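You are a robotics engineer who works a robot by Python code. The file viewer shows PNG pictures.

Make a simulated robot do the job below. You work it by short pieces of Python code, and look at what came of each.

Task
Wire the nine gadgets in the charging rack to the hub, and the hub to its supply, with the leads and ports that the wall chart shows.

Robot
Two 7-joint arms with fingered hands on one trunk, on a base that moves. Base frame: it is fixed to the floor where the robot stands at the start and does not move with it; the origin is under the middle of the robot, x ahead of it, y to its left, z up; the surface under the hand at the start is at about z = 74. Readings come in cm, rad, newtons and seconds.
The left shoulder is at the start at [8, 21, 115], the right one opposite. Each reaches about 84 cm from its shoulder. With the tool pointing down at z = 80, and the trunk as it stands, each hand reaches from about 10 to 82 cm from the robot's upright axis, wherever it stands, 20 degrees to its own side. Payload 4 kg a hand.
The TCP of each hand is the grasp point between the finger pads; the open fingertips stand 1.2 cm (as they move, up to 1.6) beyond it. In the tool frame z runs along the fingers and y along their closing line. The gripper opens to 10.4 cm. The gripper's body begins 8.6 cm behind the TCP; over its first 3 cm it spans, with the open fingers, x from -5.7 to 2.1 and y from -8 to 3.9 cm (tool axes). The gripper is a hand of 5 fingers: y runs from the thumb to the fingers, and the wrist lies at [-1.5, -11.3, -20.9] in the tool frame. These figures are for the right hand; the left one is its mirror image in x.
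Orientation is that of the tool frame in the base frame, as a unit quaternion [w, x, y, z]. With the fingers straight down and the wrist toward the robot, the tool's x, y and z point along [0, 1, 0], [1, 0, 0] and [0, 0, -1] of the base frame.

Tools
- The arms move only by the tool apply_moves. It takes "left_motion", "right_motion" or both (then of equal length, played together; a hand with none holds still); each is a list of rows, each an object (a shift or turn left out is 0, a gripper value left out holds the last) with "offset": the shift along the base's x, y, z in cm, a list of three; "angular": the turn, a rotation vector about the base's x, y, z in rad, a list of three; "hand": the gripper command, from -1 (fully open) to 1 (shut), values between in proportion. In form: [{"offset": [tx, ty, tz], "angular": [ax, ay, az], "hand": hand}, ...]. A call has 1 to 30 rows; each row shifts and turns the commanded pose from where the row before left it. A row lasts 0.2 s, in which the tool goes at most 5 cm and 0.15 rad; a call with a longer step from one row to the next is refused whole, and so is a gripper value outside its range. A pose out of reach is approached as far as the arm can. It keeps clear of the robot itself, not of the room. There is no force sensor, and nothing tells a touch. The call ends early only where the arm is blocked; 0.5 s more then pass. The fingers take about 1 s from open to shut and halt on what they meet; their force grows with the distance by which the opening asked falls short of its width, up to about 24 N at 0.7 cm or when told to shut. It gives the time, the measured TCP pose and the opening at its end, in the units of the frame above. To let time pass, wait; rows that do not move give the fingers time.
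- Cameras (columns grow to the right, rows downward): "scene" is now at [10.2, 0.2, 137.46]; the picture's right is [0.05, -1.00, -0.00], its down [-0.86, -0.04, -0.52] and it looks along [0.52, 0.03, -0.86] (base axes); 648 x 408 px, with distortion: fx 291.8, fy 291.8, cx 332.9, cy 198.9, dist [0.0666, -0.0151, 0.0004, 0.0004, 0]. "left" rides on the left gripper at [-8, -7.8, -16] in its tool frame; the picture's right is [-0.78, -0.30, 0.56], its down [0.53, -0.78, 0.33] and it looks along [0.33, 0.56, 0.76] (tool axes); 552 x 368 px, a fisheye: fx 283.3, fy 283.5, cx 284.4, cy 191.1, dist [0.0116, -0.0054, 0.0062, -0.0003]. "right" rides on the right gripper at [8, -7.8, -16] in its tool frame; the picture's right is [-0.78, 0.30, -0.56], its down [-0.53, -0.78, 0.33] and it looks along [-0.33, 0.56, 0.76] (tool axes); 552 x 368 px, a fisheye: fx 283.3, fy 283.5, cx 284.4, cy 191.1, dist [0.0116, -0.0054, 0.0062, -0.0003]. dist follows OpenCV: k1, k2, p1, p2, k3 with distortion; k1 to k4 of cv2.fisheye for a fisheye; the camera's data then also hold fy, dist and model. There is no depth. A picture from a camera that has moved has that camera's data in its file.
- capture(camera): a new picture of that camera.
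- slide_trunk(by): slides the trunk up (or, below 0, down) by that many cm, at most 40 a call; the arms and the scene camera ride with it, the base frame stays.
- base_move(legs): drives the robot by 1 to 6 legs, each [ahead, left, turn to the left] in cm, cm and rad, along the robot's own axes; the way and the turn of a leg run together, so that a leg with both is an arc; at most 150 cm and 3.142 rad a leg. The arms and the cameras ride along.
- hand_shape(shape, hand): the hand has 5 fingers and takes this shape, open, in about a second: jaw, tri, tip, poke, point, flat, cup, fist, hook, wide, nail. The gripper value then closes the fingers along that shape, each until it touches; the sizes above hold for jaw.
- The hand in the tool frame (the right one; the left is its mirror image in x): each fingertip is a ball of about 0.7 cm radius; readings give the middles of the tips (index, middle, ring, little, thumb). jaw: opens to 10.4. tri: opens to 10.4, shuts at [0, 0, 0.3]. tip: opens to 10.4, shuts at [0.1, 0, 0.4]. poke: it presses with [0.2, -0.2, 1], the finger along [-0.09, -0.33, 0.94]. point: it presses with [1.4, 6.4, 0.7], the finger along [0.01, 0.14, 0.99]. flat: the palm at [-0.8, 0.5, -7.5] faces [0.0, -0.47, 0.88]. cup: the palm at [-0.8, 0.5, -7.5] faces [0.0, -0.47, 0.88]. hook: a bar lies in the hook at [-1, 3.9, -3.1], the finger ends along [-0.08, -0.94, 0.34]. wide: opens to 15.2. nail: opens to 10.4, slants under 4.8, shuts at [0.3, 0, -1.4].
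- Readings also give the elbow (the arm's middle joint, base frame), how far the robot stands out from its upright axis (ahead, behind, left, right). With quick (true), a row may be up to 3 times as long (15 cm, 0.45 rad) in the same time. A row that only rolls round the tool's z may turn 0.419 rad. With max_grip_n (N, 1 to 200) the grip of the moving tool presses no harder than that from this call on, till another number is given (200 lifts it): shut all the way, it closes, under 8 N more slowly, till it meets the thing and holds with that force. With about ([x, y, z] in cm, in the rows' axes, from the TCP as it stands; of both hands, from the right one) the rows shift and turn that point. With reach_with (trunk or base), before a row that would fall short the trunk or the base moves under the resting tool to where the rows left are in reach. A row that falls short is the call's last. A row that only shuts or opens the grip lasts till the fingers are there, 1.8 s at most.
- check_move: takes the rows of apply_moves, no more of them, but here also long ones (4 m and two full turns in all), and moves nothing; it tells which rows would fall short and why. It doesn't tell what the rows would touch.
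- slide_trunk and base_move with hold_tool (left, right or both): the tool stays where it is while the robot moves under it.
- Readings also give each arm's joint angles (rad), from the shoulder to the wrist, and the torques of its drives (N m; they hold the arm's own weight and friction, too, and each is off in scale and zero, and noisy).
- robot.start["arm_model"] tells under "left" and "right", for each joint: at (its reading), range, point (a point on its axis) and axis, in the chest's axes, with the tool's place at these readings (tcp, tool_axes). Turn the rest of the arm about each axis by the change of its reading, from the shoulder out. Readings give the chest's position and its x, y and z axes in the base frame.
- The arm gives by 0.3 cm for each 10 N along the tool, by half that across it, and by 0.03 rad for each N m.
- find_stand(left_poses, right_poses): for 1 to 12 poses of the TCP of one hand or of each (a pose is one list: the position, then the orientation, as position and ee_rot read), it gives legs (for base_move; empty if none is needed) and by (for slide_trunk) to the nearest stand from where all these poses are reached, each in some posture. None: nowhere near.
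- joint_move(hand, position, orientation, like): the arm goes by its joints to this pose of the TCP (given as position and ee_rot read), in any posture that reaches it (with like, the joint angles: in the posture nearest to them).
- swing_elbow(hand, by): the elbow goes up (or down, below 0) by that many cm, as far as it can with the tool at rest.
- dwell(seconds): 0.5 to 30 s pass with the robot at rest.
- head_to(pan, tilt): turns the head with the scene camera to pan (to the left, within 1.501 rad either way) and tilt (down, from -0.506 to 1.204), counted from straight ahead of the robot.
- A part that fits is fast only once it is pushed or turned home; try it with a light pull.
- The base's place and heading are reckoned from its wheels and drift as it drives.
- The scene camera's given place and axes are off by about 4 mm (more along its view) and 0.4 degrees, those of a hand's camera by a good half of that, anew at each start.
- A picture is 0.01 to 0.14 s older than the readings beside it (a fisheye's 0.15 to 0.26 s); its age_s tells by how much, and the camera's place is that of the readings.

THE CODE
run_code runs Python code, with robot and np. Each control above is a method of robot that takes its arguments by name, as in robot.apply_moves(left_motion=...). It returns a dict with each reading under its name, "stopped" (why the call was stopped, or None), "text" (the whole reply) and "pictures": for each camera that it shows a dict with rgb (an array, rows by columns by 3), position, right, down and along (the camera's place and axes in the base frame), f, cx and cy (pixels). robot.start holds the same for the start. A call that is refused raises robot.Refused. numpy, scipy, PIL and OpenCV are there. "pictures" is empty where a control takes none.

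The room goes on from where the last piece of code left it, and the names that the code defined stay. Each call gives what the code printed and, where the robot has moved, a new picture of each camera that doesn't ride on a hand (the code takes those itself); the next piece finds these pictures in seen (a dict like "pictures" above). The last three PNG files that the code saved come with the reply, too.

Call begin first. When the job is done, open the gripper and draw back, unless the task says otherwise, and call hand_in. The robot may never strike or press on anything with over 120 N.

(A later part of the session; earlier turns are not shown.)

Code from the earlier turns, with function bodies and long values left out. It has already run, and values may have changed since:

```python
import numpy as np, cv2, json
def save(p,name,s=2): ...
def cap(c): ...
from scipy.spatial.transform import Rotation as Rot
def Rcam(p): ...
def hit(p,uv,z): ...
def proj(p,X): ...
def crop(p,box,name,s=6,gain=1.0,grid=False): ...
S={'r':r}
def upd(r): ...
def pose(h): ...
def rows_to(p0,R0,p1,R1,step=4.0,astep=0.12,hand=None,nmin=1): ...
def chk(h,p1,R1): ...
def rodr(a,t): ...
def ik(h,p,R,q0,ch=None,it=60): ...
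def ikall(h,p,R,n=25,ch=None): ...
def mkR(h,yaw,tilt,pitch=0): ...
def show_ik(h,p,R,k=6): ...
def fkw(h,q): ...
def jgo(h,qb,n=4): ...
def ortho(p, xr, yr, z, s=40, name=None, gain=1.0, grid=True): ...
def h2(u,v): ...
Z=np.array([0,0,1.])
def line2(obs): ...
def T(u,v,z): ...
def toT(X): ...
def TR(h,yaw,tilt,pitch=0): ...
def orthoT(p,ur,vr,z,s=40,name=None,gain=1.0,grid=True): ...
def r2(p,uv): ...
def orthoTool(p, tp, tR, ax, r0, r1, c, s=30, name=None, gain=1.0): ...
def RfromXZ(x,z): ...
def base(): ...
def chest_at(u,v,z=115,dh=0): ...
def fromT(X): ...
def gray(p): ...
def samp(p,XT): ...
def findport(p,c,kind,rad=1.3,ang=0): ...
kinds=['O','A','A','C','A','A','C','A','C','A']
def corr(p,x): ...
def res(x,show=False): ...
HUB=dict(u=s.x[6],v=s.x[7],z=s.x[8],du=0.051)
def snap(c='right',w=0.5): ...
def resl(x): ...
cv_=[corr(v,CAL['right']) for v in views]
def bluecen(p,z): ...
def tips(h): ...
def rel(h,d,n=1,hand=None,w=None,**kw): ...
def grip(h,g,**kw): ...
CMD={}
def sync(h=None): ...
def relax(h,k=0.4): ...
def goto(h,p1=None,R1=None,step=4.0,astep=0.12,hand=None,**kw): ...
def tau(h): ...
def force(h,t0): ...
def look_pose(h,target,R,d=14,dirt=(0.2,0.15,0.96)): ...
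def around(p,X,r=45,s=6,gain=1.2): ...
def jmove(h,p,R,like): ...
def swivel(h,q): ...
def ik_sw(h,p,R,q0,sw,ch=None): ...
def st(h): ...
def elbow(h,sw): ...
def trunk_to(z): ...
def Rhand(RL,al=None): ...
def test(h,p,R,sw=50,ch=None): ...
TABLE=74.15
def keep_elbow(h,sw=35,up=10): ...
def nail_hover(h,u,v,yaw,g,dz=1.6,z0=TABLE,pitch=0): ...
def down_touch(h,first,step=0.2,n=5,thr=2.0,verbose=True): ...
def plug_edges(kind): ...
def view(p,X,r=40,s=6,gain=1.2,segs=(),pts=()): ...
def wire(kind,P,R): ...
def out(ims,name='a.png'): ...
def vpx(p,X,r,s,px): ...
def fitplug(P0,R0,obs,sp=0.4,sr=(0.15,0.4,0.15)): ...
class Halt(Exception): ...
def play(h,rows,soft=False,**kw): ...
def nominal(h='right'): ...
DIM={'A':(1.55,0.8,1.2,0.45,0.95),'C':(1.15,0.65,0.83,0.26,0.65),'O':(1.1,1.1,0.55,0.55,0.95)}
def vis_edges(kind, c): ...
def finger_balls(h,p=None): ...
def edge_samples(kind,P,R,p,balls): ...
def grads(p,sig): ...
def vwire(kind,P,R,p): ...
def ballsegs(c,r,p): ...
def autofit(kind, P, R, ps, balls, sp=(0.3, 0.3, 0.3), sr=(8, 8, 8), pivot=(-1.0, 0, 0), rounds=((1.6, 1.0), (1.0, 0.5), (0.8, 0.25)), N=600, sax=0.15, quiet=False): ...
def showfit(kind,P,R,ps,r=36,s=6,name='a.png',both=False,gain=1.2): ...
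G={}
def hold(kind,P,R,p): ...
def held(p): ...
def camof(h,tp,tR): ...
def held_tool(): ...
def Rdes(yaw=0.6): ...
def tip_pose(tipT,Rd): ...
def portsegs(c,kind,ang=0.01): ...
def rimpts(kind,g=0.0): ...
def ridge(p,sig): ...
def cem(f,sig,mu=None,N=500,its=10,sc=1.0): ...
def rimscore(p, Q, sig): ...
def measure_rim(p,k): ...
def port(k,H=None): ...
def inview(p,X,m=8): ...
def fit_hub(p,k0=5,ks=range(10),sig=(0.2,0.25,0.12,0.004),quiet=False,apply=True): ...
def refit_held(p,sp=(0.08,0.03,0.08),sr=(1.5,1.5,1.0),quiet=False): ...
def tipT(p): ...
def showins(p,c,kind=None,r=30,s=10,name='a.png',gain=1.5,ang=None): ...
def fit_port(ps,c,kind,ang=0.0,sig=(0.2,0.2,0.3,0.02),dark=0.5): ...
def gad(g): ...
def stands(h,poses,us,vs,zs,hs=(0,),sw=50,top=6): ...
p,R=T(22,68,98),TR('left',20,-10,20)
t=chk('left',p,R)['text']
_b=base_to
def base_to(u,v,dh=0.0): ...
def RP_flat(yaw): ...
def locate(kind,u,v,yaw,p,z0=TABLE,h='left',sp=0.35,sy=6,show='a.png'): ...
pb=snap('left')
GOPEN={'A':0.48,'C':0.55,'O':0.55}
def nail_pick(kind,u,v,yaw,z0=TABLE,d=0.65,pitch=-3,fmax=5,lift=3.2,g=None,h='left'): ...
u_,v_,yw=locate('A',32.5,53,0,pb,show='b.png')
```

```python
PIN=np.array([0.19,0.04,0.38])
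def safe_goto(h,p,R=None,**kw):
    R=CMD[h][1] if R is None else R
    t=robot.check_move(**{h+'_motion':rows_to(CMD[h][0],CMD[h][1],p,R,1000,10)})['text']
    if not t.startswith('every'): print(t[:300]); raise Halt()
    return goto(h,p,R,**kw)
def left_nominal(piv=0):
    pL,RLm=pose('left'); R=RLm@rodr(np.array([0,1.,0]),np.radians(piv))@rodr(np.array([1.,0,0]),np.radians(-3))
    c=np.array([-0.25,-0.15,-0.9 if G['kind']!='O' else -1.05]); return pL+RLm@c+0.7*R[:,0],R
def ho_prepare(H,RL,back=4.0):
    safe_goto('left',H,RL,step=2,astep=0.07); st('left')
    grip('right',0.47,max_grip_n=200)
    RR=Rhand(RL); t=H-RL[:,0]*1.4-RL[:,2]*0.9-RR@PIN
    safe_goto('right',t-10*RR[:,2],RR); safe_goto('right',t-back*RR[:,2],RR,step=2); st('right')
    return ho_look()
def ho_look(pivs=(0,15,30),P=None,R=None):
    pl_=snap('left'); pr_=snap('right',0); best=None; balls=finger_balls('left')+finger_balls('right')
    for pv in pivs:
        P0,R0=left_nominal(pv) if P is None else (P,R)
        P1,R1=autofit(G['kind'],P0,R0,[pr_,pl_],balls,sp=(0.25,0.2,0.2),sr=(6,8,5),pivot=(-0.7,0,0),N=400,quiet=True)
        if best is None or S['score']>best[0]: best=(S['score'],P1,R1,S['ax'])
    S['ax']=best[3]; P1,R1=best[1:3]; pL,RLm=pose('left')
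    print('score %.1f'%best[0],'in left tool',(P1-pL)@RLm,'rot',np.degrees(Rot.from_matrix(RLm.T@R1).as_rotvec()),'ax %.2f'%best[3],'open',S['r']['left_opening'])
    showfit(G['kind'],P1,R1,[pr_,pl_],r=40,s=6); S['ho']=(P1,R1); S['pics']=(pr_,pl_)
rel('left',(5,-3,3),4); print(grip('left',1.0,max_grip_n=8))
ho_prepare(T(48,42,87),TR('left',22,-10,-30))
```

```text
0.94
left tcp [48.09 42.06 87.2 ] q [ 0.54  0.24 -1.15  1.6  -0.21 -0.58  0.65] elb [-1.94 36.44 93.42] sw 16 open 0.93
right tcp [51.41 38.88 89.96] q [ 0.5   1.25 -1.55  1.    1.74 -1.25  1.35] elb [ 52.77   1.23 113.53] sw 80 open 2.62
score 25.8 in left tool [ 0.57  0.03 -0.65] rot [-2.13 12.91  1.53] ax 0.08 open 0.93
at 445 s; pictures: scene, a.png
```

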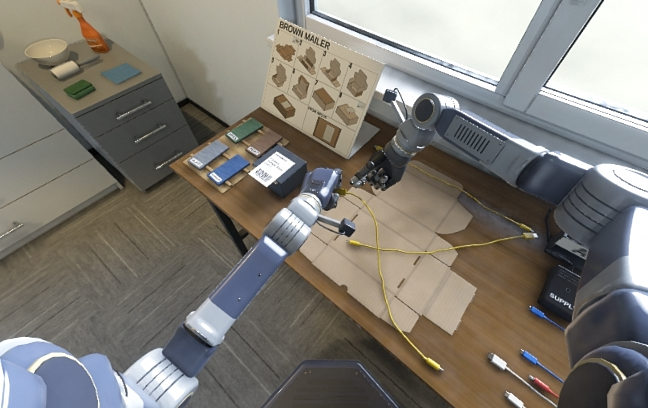

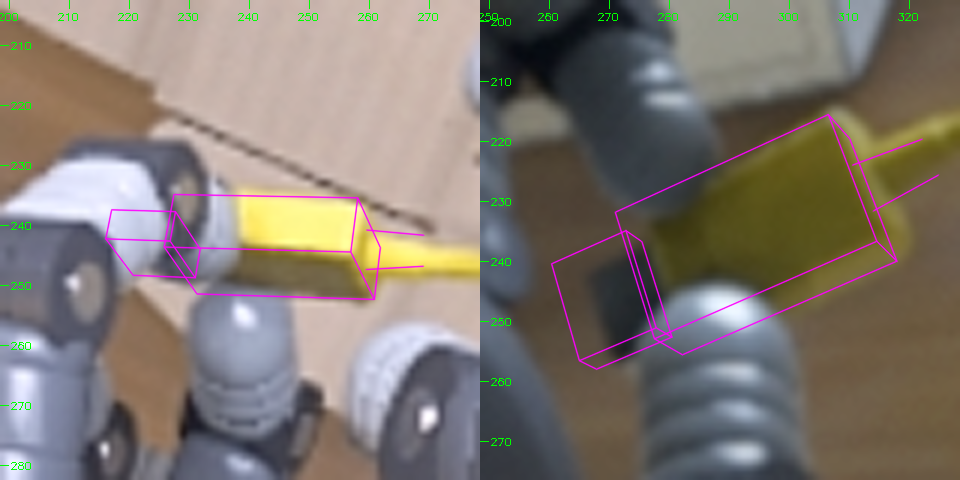

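```python
AX0=-0.22
_autofit=autofit
def autofit(kind,P,R,ps,balls,**kw):
    ps2=[ps[0]]
    for p in ps[1:]:
        q=dict(p); q['position']=p['position']-AX0*R[:,0]; ps2.append(q)
    r=_autofit(kind,P,R,ps2,balls,**kw); S['ax']+=AX0; return r
def left_nominal(piv=0):
    pL,RLm=pose('left'); R=RLm@rodr(np.array([0,1.,0]),np.radians(piv))@rodr(np.array([1.,0,0]),np.radians(-3))
    c=np.array([-0.25,-0.05,-0.7 if G['kind']!='O' else -0.9]); return pL+RLm@c+0.75*R[:,0],R
ho_look()
```

```text
score 26.4 in left tool [ 0.59  0.02 -0.49] rot [-1.81  7.84  1.84] ax -0.09 open 0.93
at 445 s; pictures: scene, a.png
```

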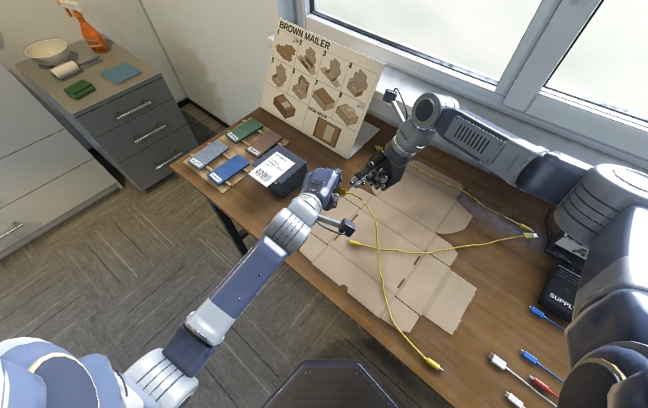

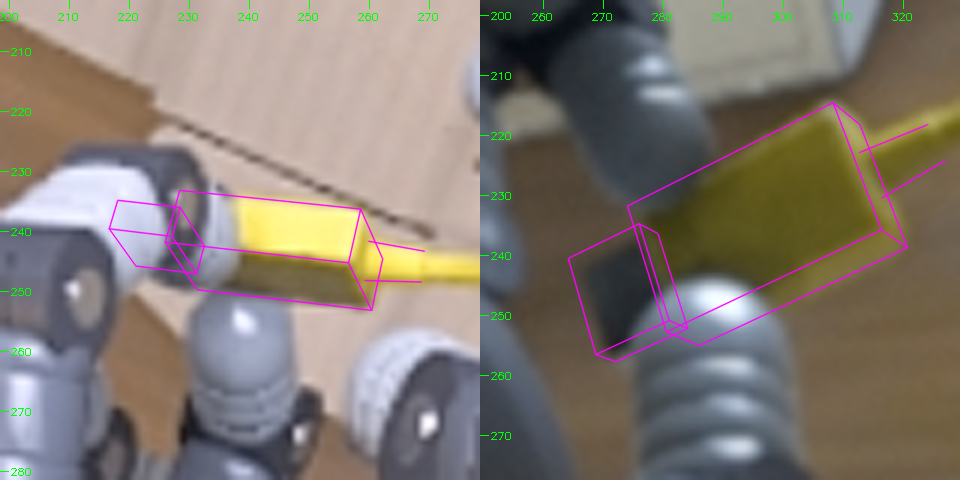

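```python
def Rnat(al=44):
    n=np.array([0.14,0.99,0.02]); n/=np.linalg.norm(n); a=np.array([np.sin(np.radians(al)),0,np.cos(np.radians(al))]); a-=n*(a@n); a/=np.linalg.norm(a)
    return np.stack([a,np.cross(n,a),n],1)
def ho_approach(dp=1.75,al=44):
    P1,R1=S['ho']; pr_=S['pics'][0]
    # work relative to the right camera of that picture
    c=camof('right',*CMD['right']); M=Rcam(c)@Rcam(pr_).T; P1=c['position']+M@(P1-pr_['position']); R1=M@R1
    RR=R1@Rnat(al).T; t=P1-dp*R1[:,0]-RR@PIN
    safe_goto('right',t-3*RR[:,2],RR,step=1.5,astep=0.07); CMDs=CMD['right'][0].copy()
    play('right',rows_to(CMD['right'][0],CMD['right'][1],t,RR,1.0))
    S['dp']=dp; S['al']=al
    return snap('right'),snap('left',0)
def ho_take(retreat=8):
    print('right grip',grip('right',1.0,max_grip_n=200),S['r']['right_fingertips'][0],S['r']['right_fingertips'][4])
    grip('left',0.5,max_grip_n=200); RL=CMD['left'][1]
    safe_goto('left',CMD['left'][0]+2.2*RL[:,0]-1.8*RL[:,2],step=1)
    safe_goto('left',CMD['left'][0]+(retreat-2.2)*RL[:,0]+1.8*RL[:,2],step=2)
    return inhand()
def inhand(P=None,R=None):
    pl_=snap('left'); pr_=snap('right',0); tp,tR=CMD['right']; Rn=Rnat(S['al'])
    if P is None: P,R=tp+tR@(PIN+S['dp']*Rn[:,0]),tR@Rn
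    P,R=autofit(G['kind'],P,R,[pr_,pl_],finger_balls('right'),sp=(0.2,0.2,0.15),sr=(6,6,6),pivot=(-1.75,0,0),quiet=True)
    hold(G['kind'],P,R,pr_); Pt,Rt=held_tool()
    print('open',S['r']['right_opening'],'score %.1f ax %.2f'%(S['score'],S['ax']),'pinch',Pt-S['dp']*Rt[:,0],'rot vs natural',np.degrees(Rot.from_matrix(Rn.T@Rt).as_rotvec()))
    showfit(G['kind'],P,R,[pr_,pl_],r=38,s=6); S['pics']=(pr_,pl_)
a,b=ho_approach(); X=pose('right')[0]; out([view(a,X,45,5),view(b,X,45,5)],'b.png')
```

```text
at 448 s; pictures: scene, b.png
```

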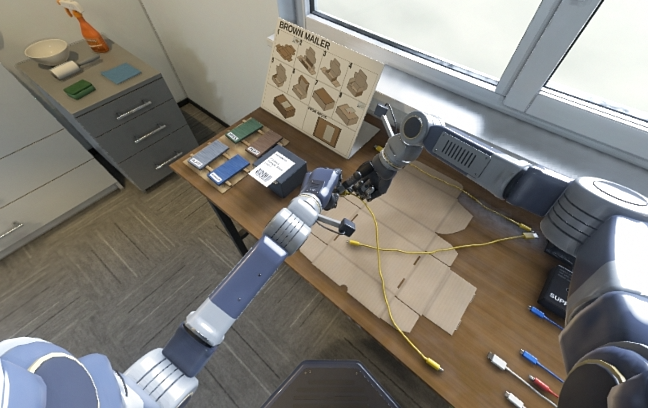

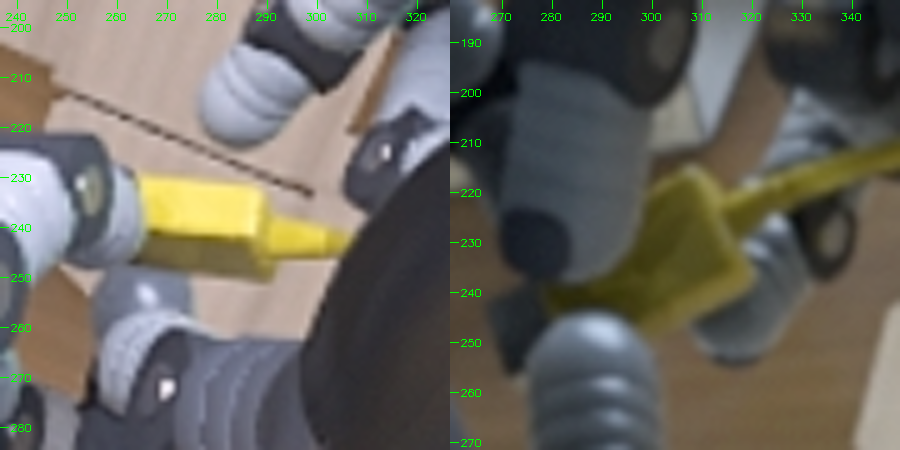

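```python
ho_take(); st('left'); st('right')
```

```text
right grip 0.27 [0.15, 0.8, 0.39] [-0.07, -0.93, 0.26]
open 0.18 score 43.3 ax -0.38 pinch [-0.02  0.51  0.39] rot vs natural [-21.72   0.81  -0.26]
left tcp [45.1  49.36 85.67] q [ 0.91  0.26 -1.31  1.57  0.17 -0.46  0.27] elb [-4.22 37.11 93.86] sw 19 open 2.65
right tcp [48.45 40.64 87.79] q [ 0.48  1.18 -1.56  1.01  1.76 -1.17  1.38] elb [ 51.69   1.47 111.48] sw 78 open 0.18
at 454 s; pictures: scene, a.png
```

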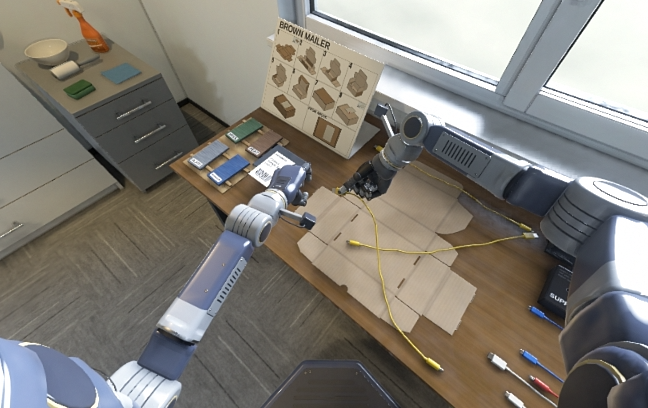

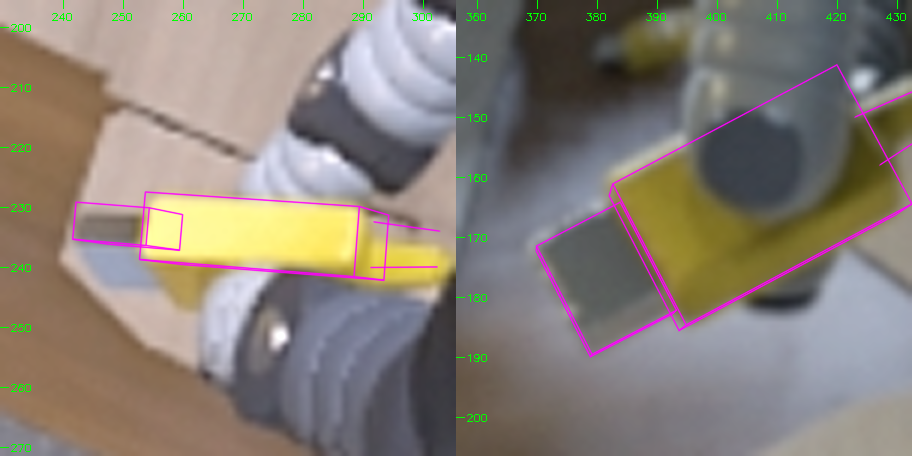

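```python
def inhand(P=None,R=None,pics=None,sp=(0.15,0.15,0.06),sr=(1.3,3,4)):
    if pics: pr_,pl_=pics
    else: pl_=snap('left'); pr_=snap('right',0)
    c=camof('right',np.zeros(3),np.eye(3)); tR=Rcam(pr_)@Rcam(c).T; tp=pr_['position']-tR@c['position']; Rn=Rnat(S['al'])
    if P is None: P,R=tp+tR@(PIN+S['dp']*Rn[:,0]),tR@Rn
    P,R=autofit(G['kind'],P,R,[pr_,pl_],finger_balls('right'),sp=sp,sr=sr,pivot=(-1.75,0,0),quiet=True,sax=0.12)
    hold(G['kind'],P,R,pr_); Pt,Rt=held_tool()
    print('open',S['r']['right_opening'],'score %.1f ax %.2f'%(S['score'],S['ax']),'pinch',Pt-S['dp']*Rt[:,0],'rot vs natural',np.degrees(Rot.from_matrix(Rn.T@Rt).as_rotvec()))
    showfit(G['kind'],P,R,[pr_,pl_],r=38,s=6); S['pics']=(pr_,pl_)
inhand(pics=S['pics'])
```

```text
open 0.18 score 42.7 ax -0.35 pinch [-0.08  0.22  0.4 ] rot vs natural [ 0.6  -0.02 -1.92]
at 454 s; pictures: a.png
```

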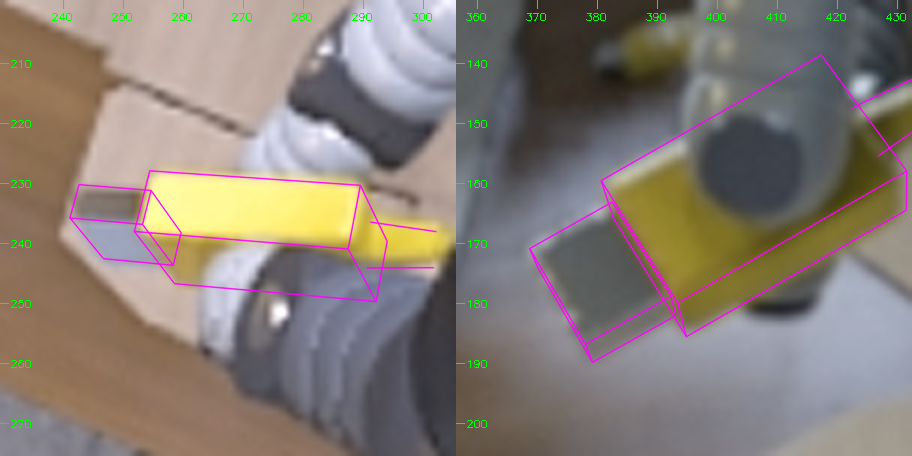

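```python
safe_goto('left',T(36,58,100),TR('left',15,-10,-15)); keep_elbow('left'); st('left')
safe_goto('right',T(52,24,104),TR('right',35,-45,0),step=2,astep=0.07); st('right')
safe_goto('right',T(53,20,126),TR('right',35,-45,-10),step=2,astep=0.07); st('right')
upd(robot.dwell(seconds=1.5))
```

```text
left tcp [36.2  58.08 99.97] q [ 1.06  0.93 -1.22  1.75  1.06 -1.04  0.09] elb [ -8.18  53.14 104.33] sw 50 open 2.65
goto err right [-0.39  0.3   0.27]
right tcp [ 51.61  24.3  104.27] q [ 1.47  1.26 -1.58  2.03  1.46 -0.74  0.83] elb [ 43.19 -24.11 113.66] sw 75 open 0.16
right tcp [ 52.94  19.99 126.13] q [ 1.55  1.65 -0.95  2.01  1.87 -1.02  1.02] elb [ 42.7  -26.35 124.31] sw 73 open 0.2
at 465 s; pictures: scene
```

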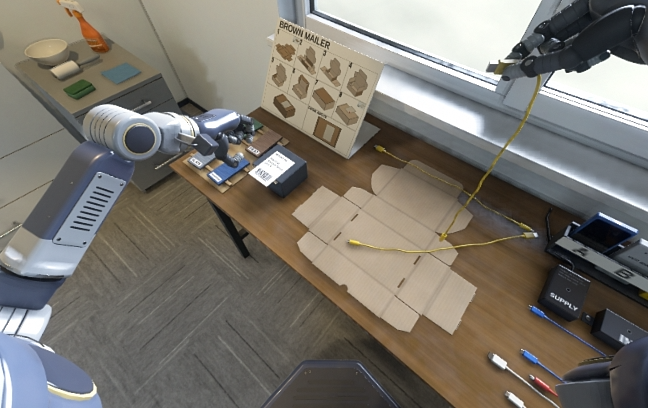

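```python
rel('right',(0,0,4),2)
base_to(5,9,0.0)
safe_goto('right',T(49,2,130),TR('right',0,-45,-10),step=1.5); st('right'); st('left')
base_to(10,-24,0.0)
upd(robot.dwell(seconds=2)); st('right')
```

```text
base (array([5.05, 9.14]), np.float64(-0.01886232791552936))
right tcp [ 49.07   2.08 130.22] q [ 0.94  1.75 -0.79  2.    1.5  -1.27  1.54] elb [ 28.22 -37.54 127.  ] sw 73 open 0.17
left tcp [60.89 26.25 99.86] q [ 1.06  0.94 -1.22  1.75  1.06 -1.04  0.1 ] elb [ 24.19  51.36 104.59] sw 50 open 2.65
base (array([ 10.54, -24.16]), np.float64(-0.0008623279155293706))
right tcp [ 54.48 -30.05 130.1 ] q [ 0.94  1.75 -0.8   2.01  1.5  -1.27  1.55] elb [ 34.64 -70.15 126.63] sw 73 open 0.19
at 477 s; pictures: scene
```

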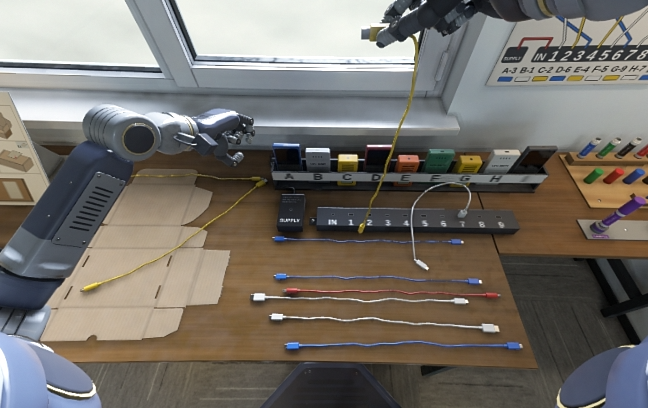

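```python
ps=cap('scene'); print([toT(hit(ps,(360,232),z)[0]) for z in (78,80,82,84)])
pl_=snap('left',0); 
safe_goto('right',T(52.5,-28,123),step=1.5); upd(robot.dwell(seconds=0.7))
a=cap('scene')
safe_goto('right',T(52.5,-36,117),step=1.0); upd(robot.dwell(seconds=0.5))
b=cap('scene')
out([crop(p,(300,150,480,300),None,3) for p in (a,b)])
```

```text
[array([ 58.73, -31.14,  78.  ]), array([ 57.62, -30.93,  80.  ]), array([ 56.52, -30.72,  82.  ]), array([ 55.41, -30.52,  84.  ])]
at 486 s; pictures: scene, a.png
```

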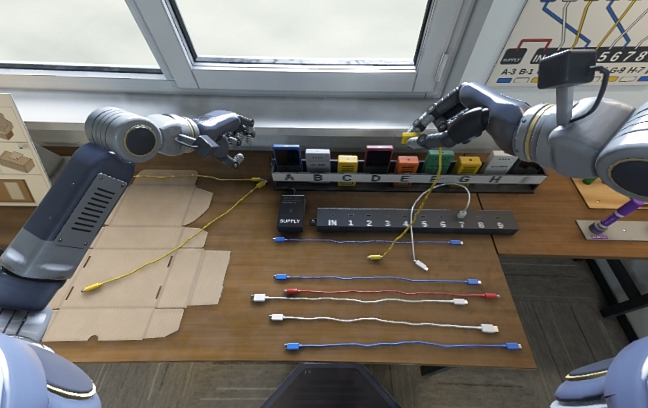

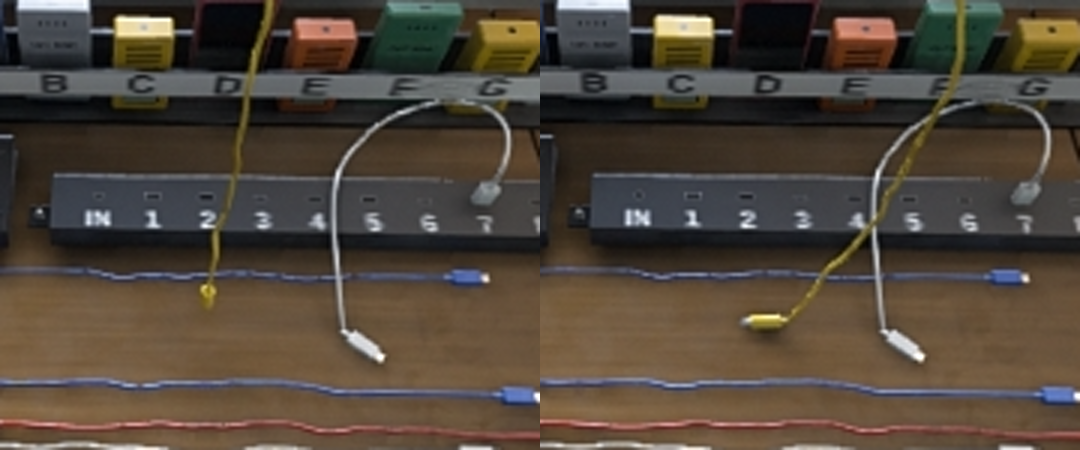

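```python
safe_goto('right',T(54,-52,104),TR('right',0,-5,0),step=2,astep=0.07); st('right')
p,R=tip_pose(port(9)+[-6,2,14],Rdes()); safe_goto('right',p,R,step=2,astep=0.07); st('right')
p,R=tip_pose(port(9)+[-2,0,9],Rdes()); safe_goto('right',p,R,step=2,astep=0.07); st('right')
pr_=snap('right'); save(pr_,'a.png',2)
```

```text
right tcp [ 54.21 -51.88 104.11] q [ 1.43  1.44 -1.41  2.1   1.2  -1.22  0.72] elb [ 20.81 -74.77 118.85] sw 79 open 0.19
right tcp [ 58.14 -66.05  93.86] q [ 1.25  1.37 -1.98  1.91  0.18 -1.36  0.91] elb [ 26.27 -73.45 117.64] sw 94 open 0.19
right tcp [ 62.12 -68.18  88.96] q [ 1.16  1.28 -2.02  1.65  0.12 -1.2   0.93] elb [ 28.11 -72.42 115.38] sw 94 open 0.19
at 494 s; pictures: scene, a.png
```

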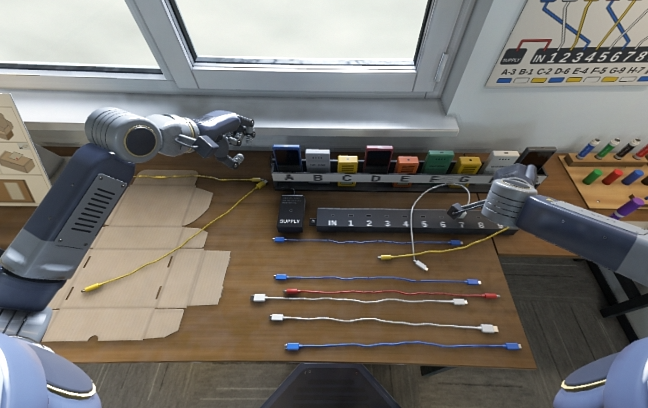

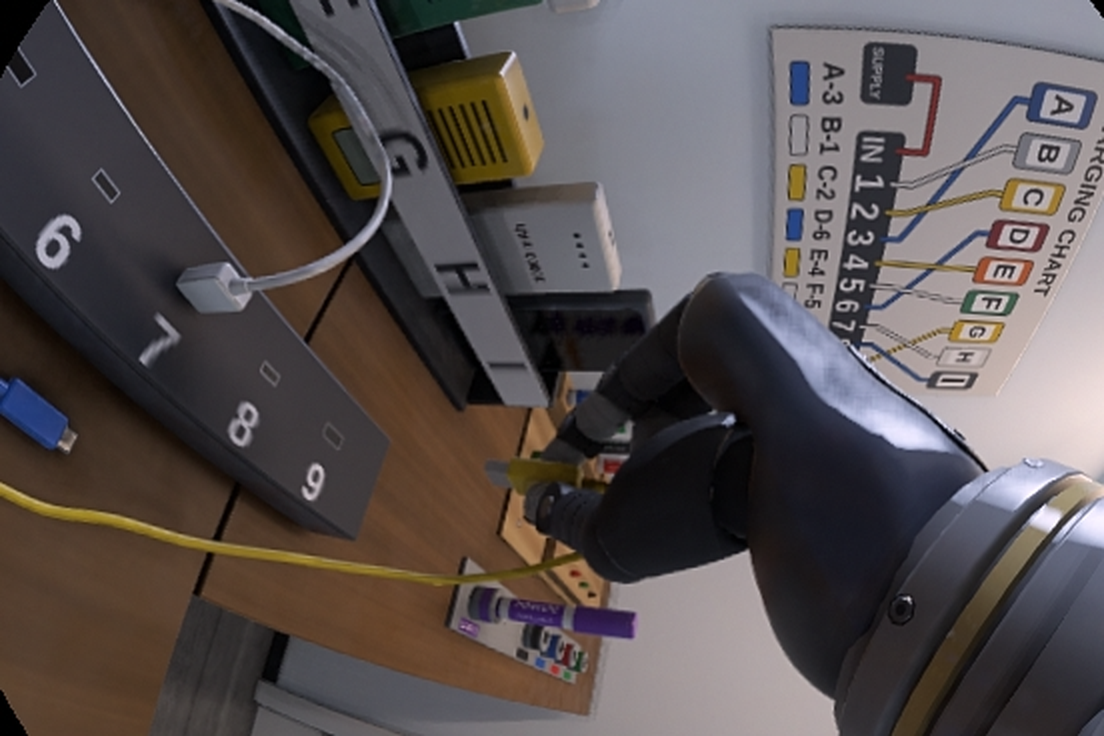

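```python
USED={7}
def relocate(p,k0,rad=2.2,ks=None):
    ks=[k for k in (ks or range(10)) if k not in USED]; vis=[k for k in ks if inview(p,T(*port(k)),15)[0]]
    d=np.arange(-rad,rad,0.07); D=np.stack(np.meshgrid(d,d,[0.]),-1).reshape(-1,1,3); best=None
    for da in (-0.02,-0.01,0,0.01,0.02):
        H=dict(HUB); H['ang']=HUB['ang']+da; H['c']=port(k0)+rodr(Z,H['ang'])@np.array([0,-5.0*(5-k0),0])
        s=sum(np.arcsinh(rimscore(p,D+rimpts(kinds[k])+port(k,H),1.3)/3) for k in vis); i=s.argmax()
        if best is None or s[i]>best[0]: best=(s[i],H,D[i,0])
    HUB.update(best[1]); HUB['c']=HUB['c']+best[2]; print('coarse',best[2],round(best[0],1))
    return fit_hub(p,k0,ks,sig=(0.1,0.1,0.1,0.004))
def free(): return [k for k in range(10) if k not in USED]
relocate(pr_,9); refit_held(pr_,sp=(0.12,0.05,0.1),sr=(1,2,1.5))
p,R=tip_pose(port(9)+[0,0,3],Rdes(np.degrees(HUB['ang']))); safe_goto('right',p,R,step=1.5)
def hub_step(k,hz,show=True,sig=(0.15,0.15,0.06,0.002)):
    p=snap('right'); fit_hub(p,k,free(),sig=sig); refit_held(p,quiet=True); d=port(k)-tipT(p); print('port-tip',d,'axis',toT(held(p)[1][:,0]))
    if hz is not None: rel('right',d+[0,0,hz],max(1,int(np.linalg.norm(d+[0,0,hz])/1.0)+1))
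    if show: showins(p,port(k),s=8)
    return p,d
hub_step(9,0.5,False); p,d=hub_step(9,None)
```

```text
coarse [-0.66 -0.94  0.  ] 5.7
hub shift [-0.03  0.04  0.07] ang -0.04 {5: 14.0, 6: 20.0, 8: 11.0, 9: 7.0}
autofit shift [-0.02 -0.01 -0.03] rot [-0.02 -1.09 -0.21] ax -0.00 score 14.2
hub shift [-0.04  0.19 -0.04] ang -0.05 {6: 23.0, 8: 13.0, 9: 7.0}
port-tip [ 0.06  0.05 -3.  ] axis [ 0.01 -0.   -1.  ]
hub shift [ 0.15 -0.06  0.1 ] ang -0.06 {6: 23.0, 8: 8.0, 9: 6.0}
port-tip [-0.11 -0.04 -0.58] axis [ 0.02 -0.   -1.  ]
at 498 s; pictures: scene, a.png
```

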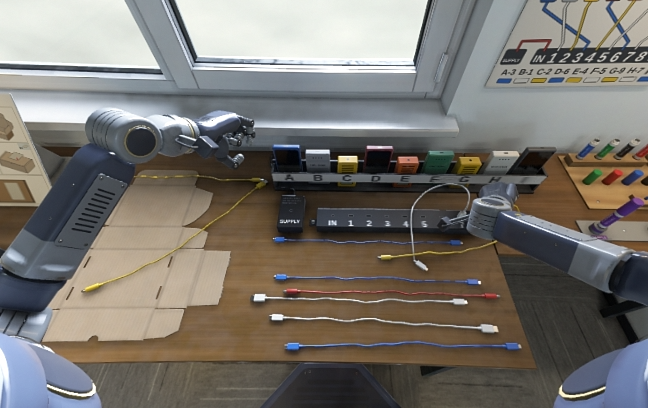

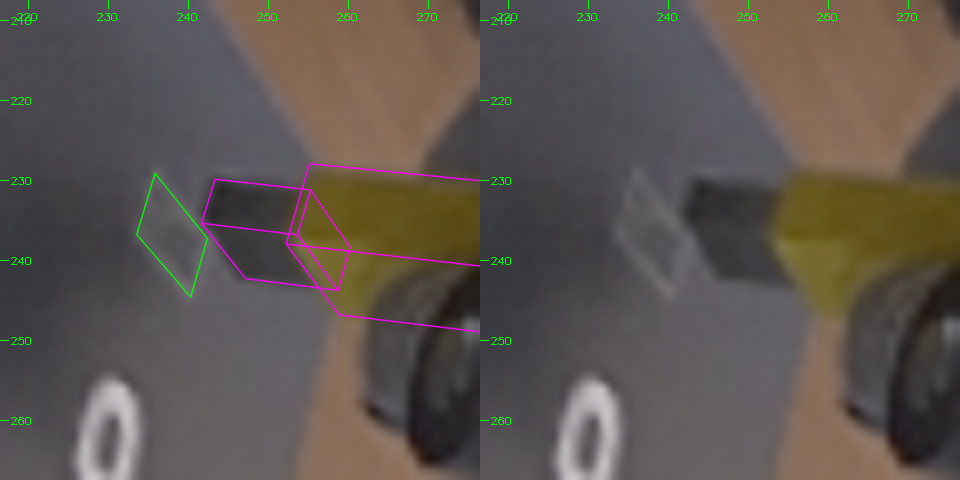

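```python
def push(d,ml=None,fmax=13,step=0.15,k=1.0):
    h='right'; ml=ml or DIM[G['kind']][4]
    rel(h,(k*d[0],k*d[1],d[2]+0.4)); rel(h,(0,0,-0.15)); t0=tau(h); S['t0']=t0; zs=CMD[h][0][2]-0.25; S['zs']=zs; log=[]; ims=[]
    res='?'
    for i in range(20):
        rel(h,(0,0,-step)); f=force(h,t0); t=zs-CMD[h][0][2]; log.append((round(float(t),2),round(float(f[2]),1))); dep=t-0.055*f[2]
        if f[2]>6 and dep<0.2: res='rim'; break
        if f[2]>fmax: res='stiff'; break
        if dep>ml-0.05 and f[2]>6.5: res='home'; break
        if dep>ml+0.5: res='far'; break
    print(res,log,'lateral',f[:2]); p=snap(h); S['last']=p
    P,R=held(p); out([view(p,P,30,10,1.5)]); return res
push(d,k=0.8)
```

```text
stiff [(-0.1, -1.7), (0.05, -1.8), (0.2, 1.2), (0.35, 2.2), (0.5, 3.0), (0.65, 5.9), (0.8, 6.3), (0.95, 10.1), (1.1, 11.0), (1.25, 13.6)] lateral [ 4.12 -3.49]
at 505 s; pictures: scene, a.png
```

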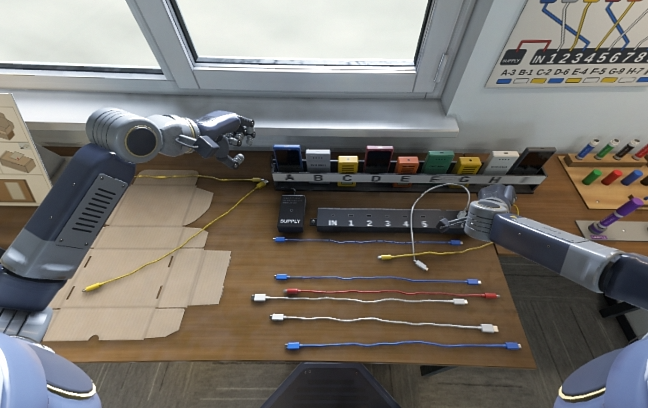

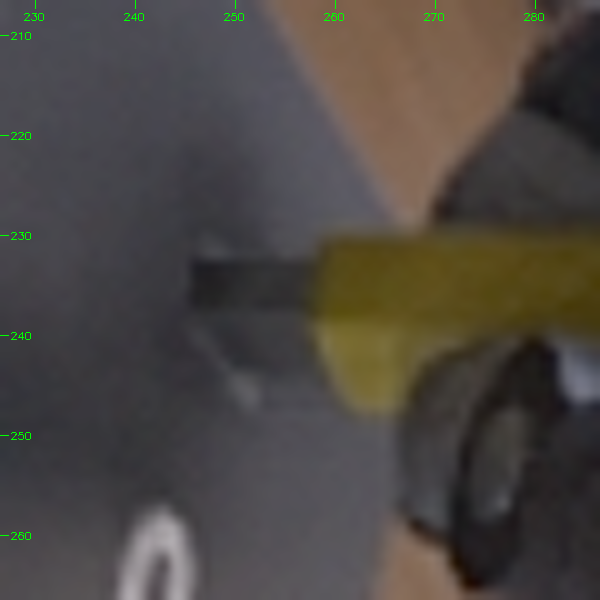

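```python
h='right'
rel(h,(0,0,0.9),2); print(force(h,S['t0']))
p=snap(h); fit_hub(p,9,free(),sig=(0.15,0.15,0.06,0.002)); refit_held(p,sp=(0.2,0.08,0.1),sr=(1.5,3,2)); d=port(9)-tipT(p); print('port-tip',d,'axis',toT(held(p)[1].T)); showins(p,port(9),r=22,s=13)
```

```text
[ 3.41 -1.84  3.15]
hub shift [-0.06 -0.04  0.02] ang -0.11 {6: 20.0, 8: 7.0, 9: 0.0}
autofit shift [-0.07  0.01  0.06] rot [ 0.66 -1.14  0.72] ax 0.00 score 16.1
port-tip [-0.07  0.06  0.11] axis [[ 0.03  0.01 -1.  ]
 [ 0.02  1.    0.01]
 [ 1.   -0.02  0.03]]
at 506 s; pictures: scene, a.png
```

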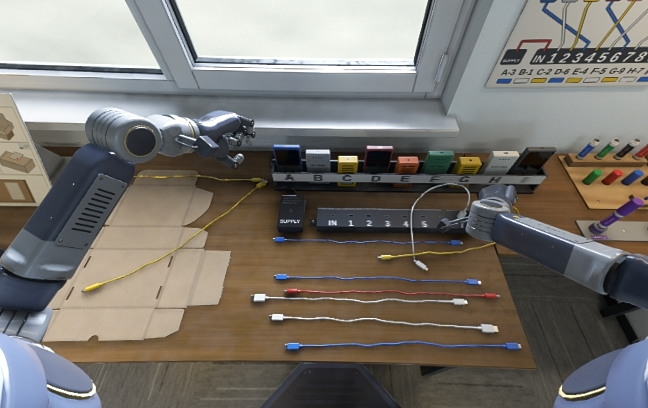

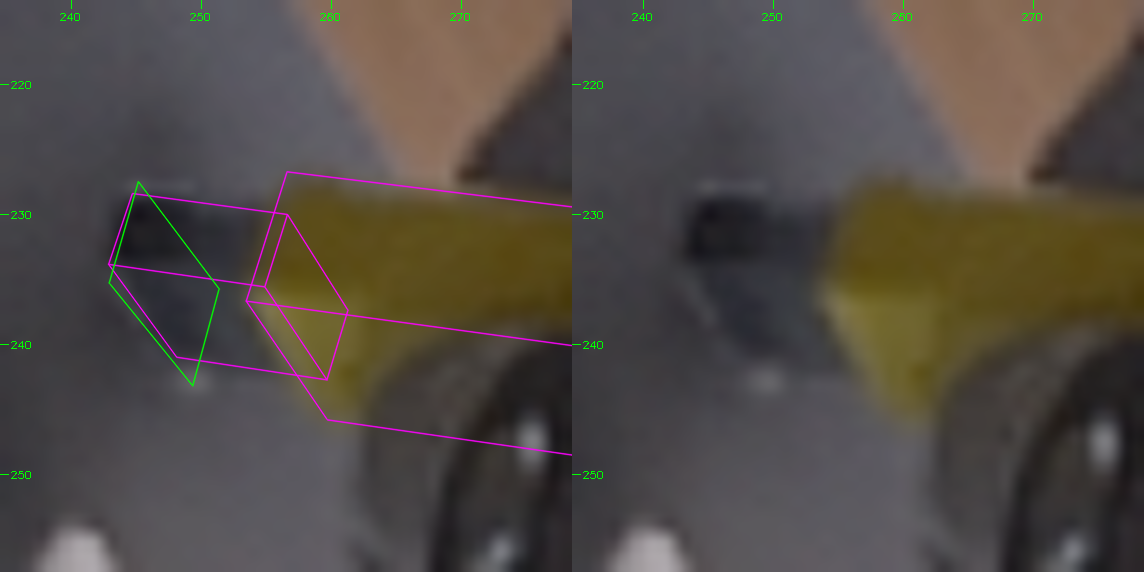

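```python
def contact_offset(p,c):
    # tip assumed on the surface: slide its estimate along the camera ray to the port's height
    t=tipT(p); o=toT(p['position']); t2=o+(t-o)*(c[2]-o[2])/(t[2]-o[2]); return c-t2
print(contact_offset(p,port(9)))
def push(d,ml=None,fmax=13,step=0.15,k=1.0,comp=0.08):
    h='right'; ml=ml or DIM[G['kind']][4]
    rel(h,(k*d[0],k*d[1],d[2]+0.4)); rel(h,(0,0,-0.15)); t0=tau(h); S['t0']=t0; zs=CMD[h][0][2]-0.25; S['zs']=zs; log=[]
    res='?'
    for i in range(20):
        rel(h,(0,0,-step)); f=force(h,t0); t=zs-CMD[h][0][2]; log.append((round(float(t),2),round(float(f[2]),1))); dep=t-comp*f[2]
        if f[2]>5.5 and dep<0.22: res='rim'; break
        if f[2]>fmax: res='stiff'; break
        if dep>ml-0.15 and f[2]>6.5: res='home'; break
        if dep>ml+0.5: res='far'; break
    print(res,log,'lateral',f[:2]); p=snap(h); S['last']=p
    P,R=held(p); out([view(p,P,25,10,1.5)]); return res
rel(h,(0,0,0.85)); rel(h,(0.03,-0.18,0))
push(np.array([0,0,-0.5]))
```

```text
[ 0.02 -0.17  0.  ]
rim [(-0.1, -1.0), (0.05, -0.9), (0.2, -0.5), (0.35, 1.4), (0.5, 4.3), (0.65, 7.5)] lateral [0.28 0.84]
at 512 s; pictures: scene, a.png
```

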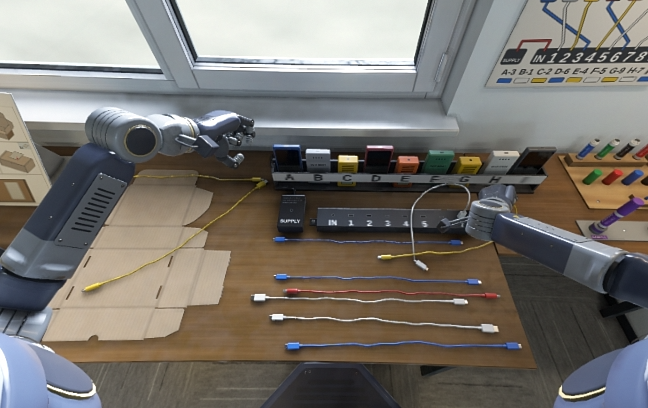

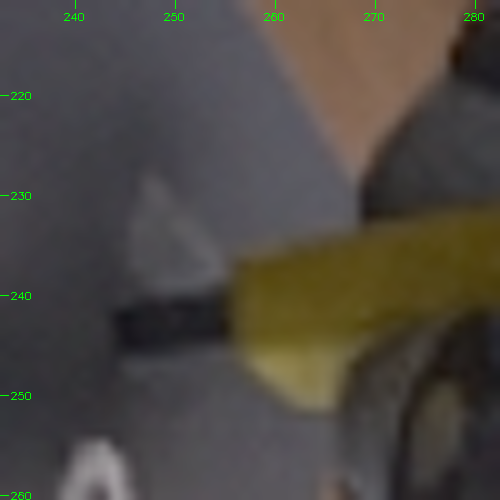

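```python
print(S['r']['right_fingertips'])
rel(h,(0,0,1.3),3); p=snap(h); print(S['r']['right_fingertips'],S['r']['right_opening'])
fit_hub(p,9,free(),sig=(0.15,0.15,0.06,0.002)); showins(p,port(9),r=30,s=9)
```

```text
[[0.19, 0.68, 0.44], [-0.84, -0.13, -5.75], [-2.5, -0.4, -6.65], [-3.68, -0.57, -7.08], [-0.22, -0.86, 0.21]]
[[0.23, -0.01, 0.33], [-0.9, -0.29, -4.82], [-2.6, -0.7, -5.62], [-3.53, -0.86, -6.17], [1.34, 0.42, -0.12]] 0.0
hub shift [ 0.06 -0.07  0.07] ang -0.03 {6: 23.0, 8: 9.0, 9: 3.0}
at 514 s; pictures: scene, a.png
```

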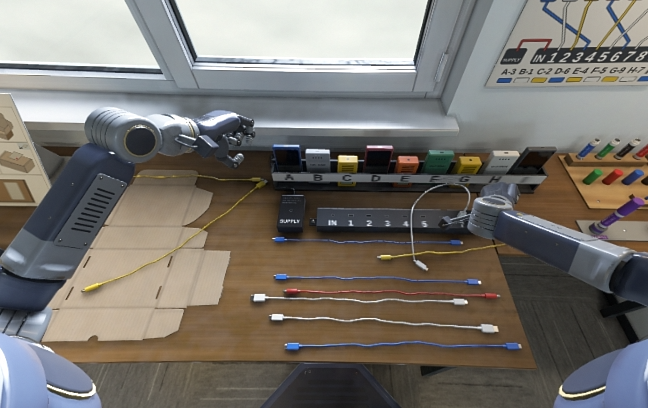

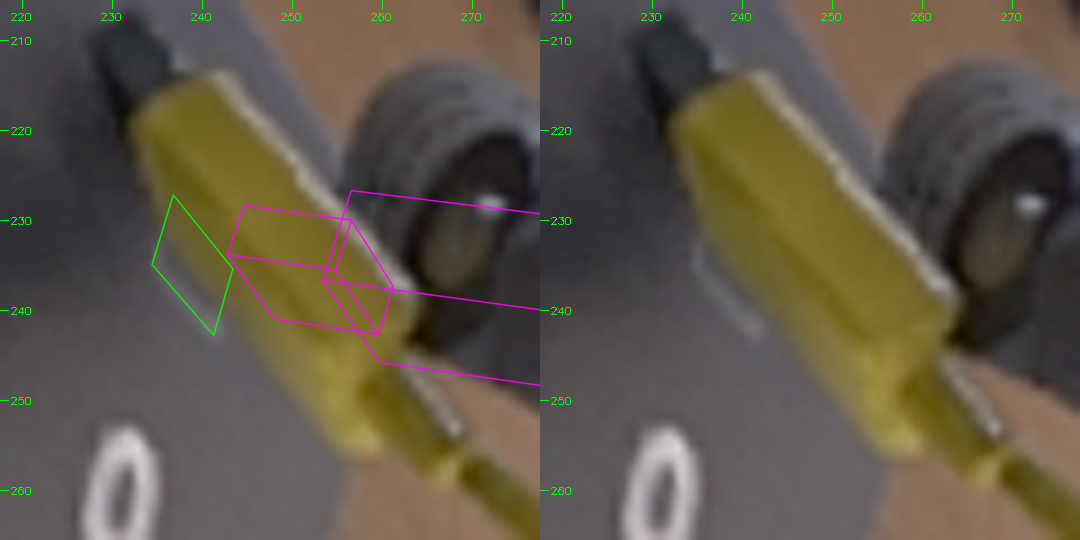

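```python
grip(h,0.55); goto(h,CMD[h][0]-3*CMD[h][1][:,2],step=1.5); rel(h,(0,0,7),4)
p=snap(h); save(p,'a.png',2); print(S['r']['right_fingertips'])
```

```text
[[0.0, 1.85, 0.3], [-0.94, -0.47, -4.81], [-2.54, -0.81, -5.5], [-3.53, -0.86, -6.17], [-0.01, -2.03, 0.37]]
at 518 s; pictures: scene, a.png
```

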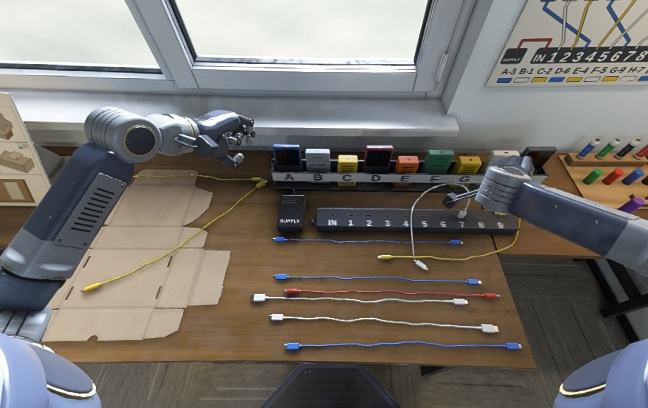

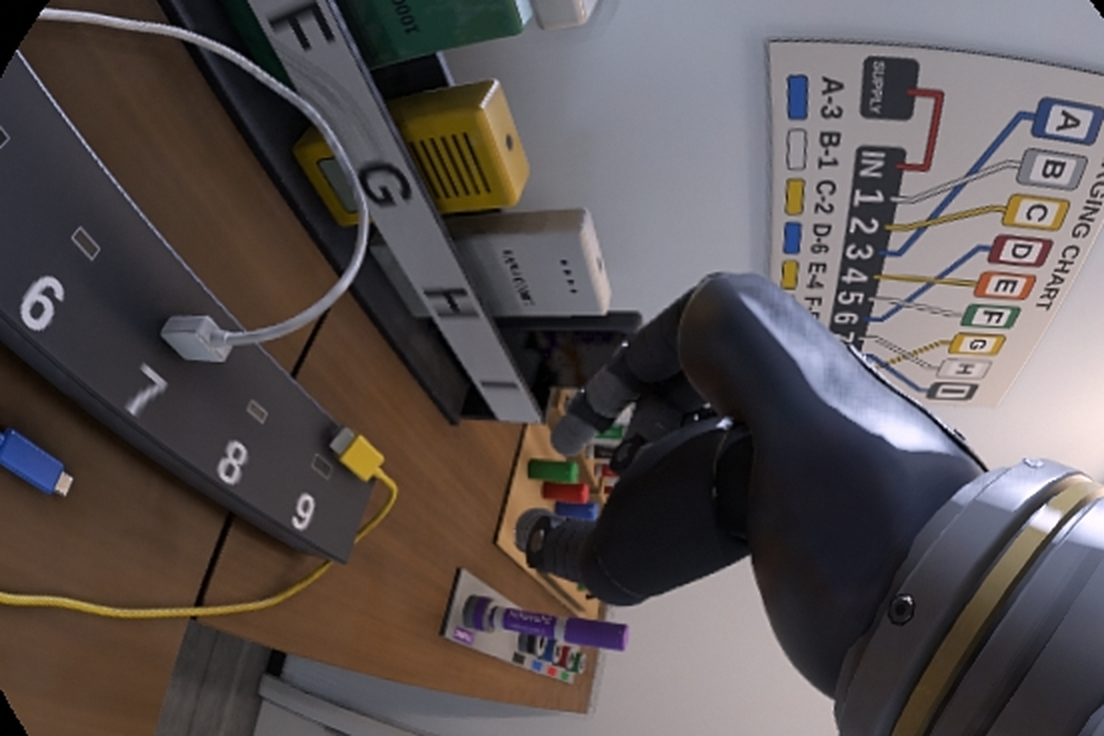

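```python
X=toT(hit(p,h2(340,440),77.5)[0]); print(X)
a=view(p,T(*X),20,12,1.6)
safe_goto(h,T(66,-74,88),TR(h,-8,50),step=2); st(h); p2=snap(h); print(toT(p2['position']))
safe_goto(h,T(66,-76,83),TR(h,-12,50),step=2); st(h); p3=snap(h); print(toT(p3['position']))
out([[a,view(p2,T(*X),20,12,1.6)],[view(p3,T(*X),30,8,1.8),view(cv_[6],T(64.2,-28.6,77.1),30,8,2.4)]]); save(p3,'b.png',1)
```

```text
[ 65.4 -69.7  77.5]
right tcp [ 66.26 -74.1   87.98] q [ 0.99  1.29 -1.99  1.31  0.24 -1.17  0.78] elb [ 32.94 -70.11 115.76] sw 99 open 2.1
[ 60.63 -55.51  92.08]
right tcp [ 65.87 -76.17  82.95] q [ 0.94  1.19 -2.02  1.12  0.18 -1.1   0.86] elb [ 33.9  -69.01 113.06] sw 100 open 2.1
[ 61.42 -57.25  87.02]
at 521 s; pictures: scene, a.png, b.png
```

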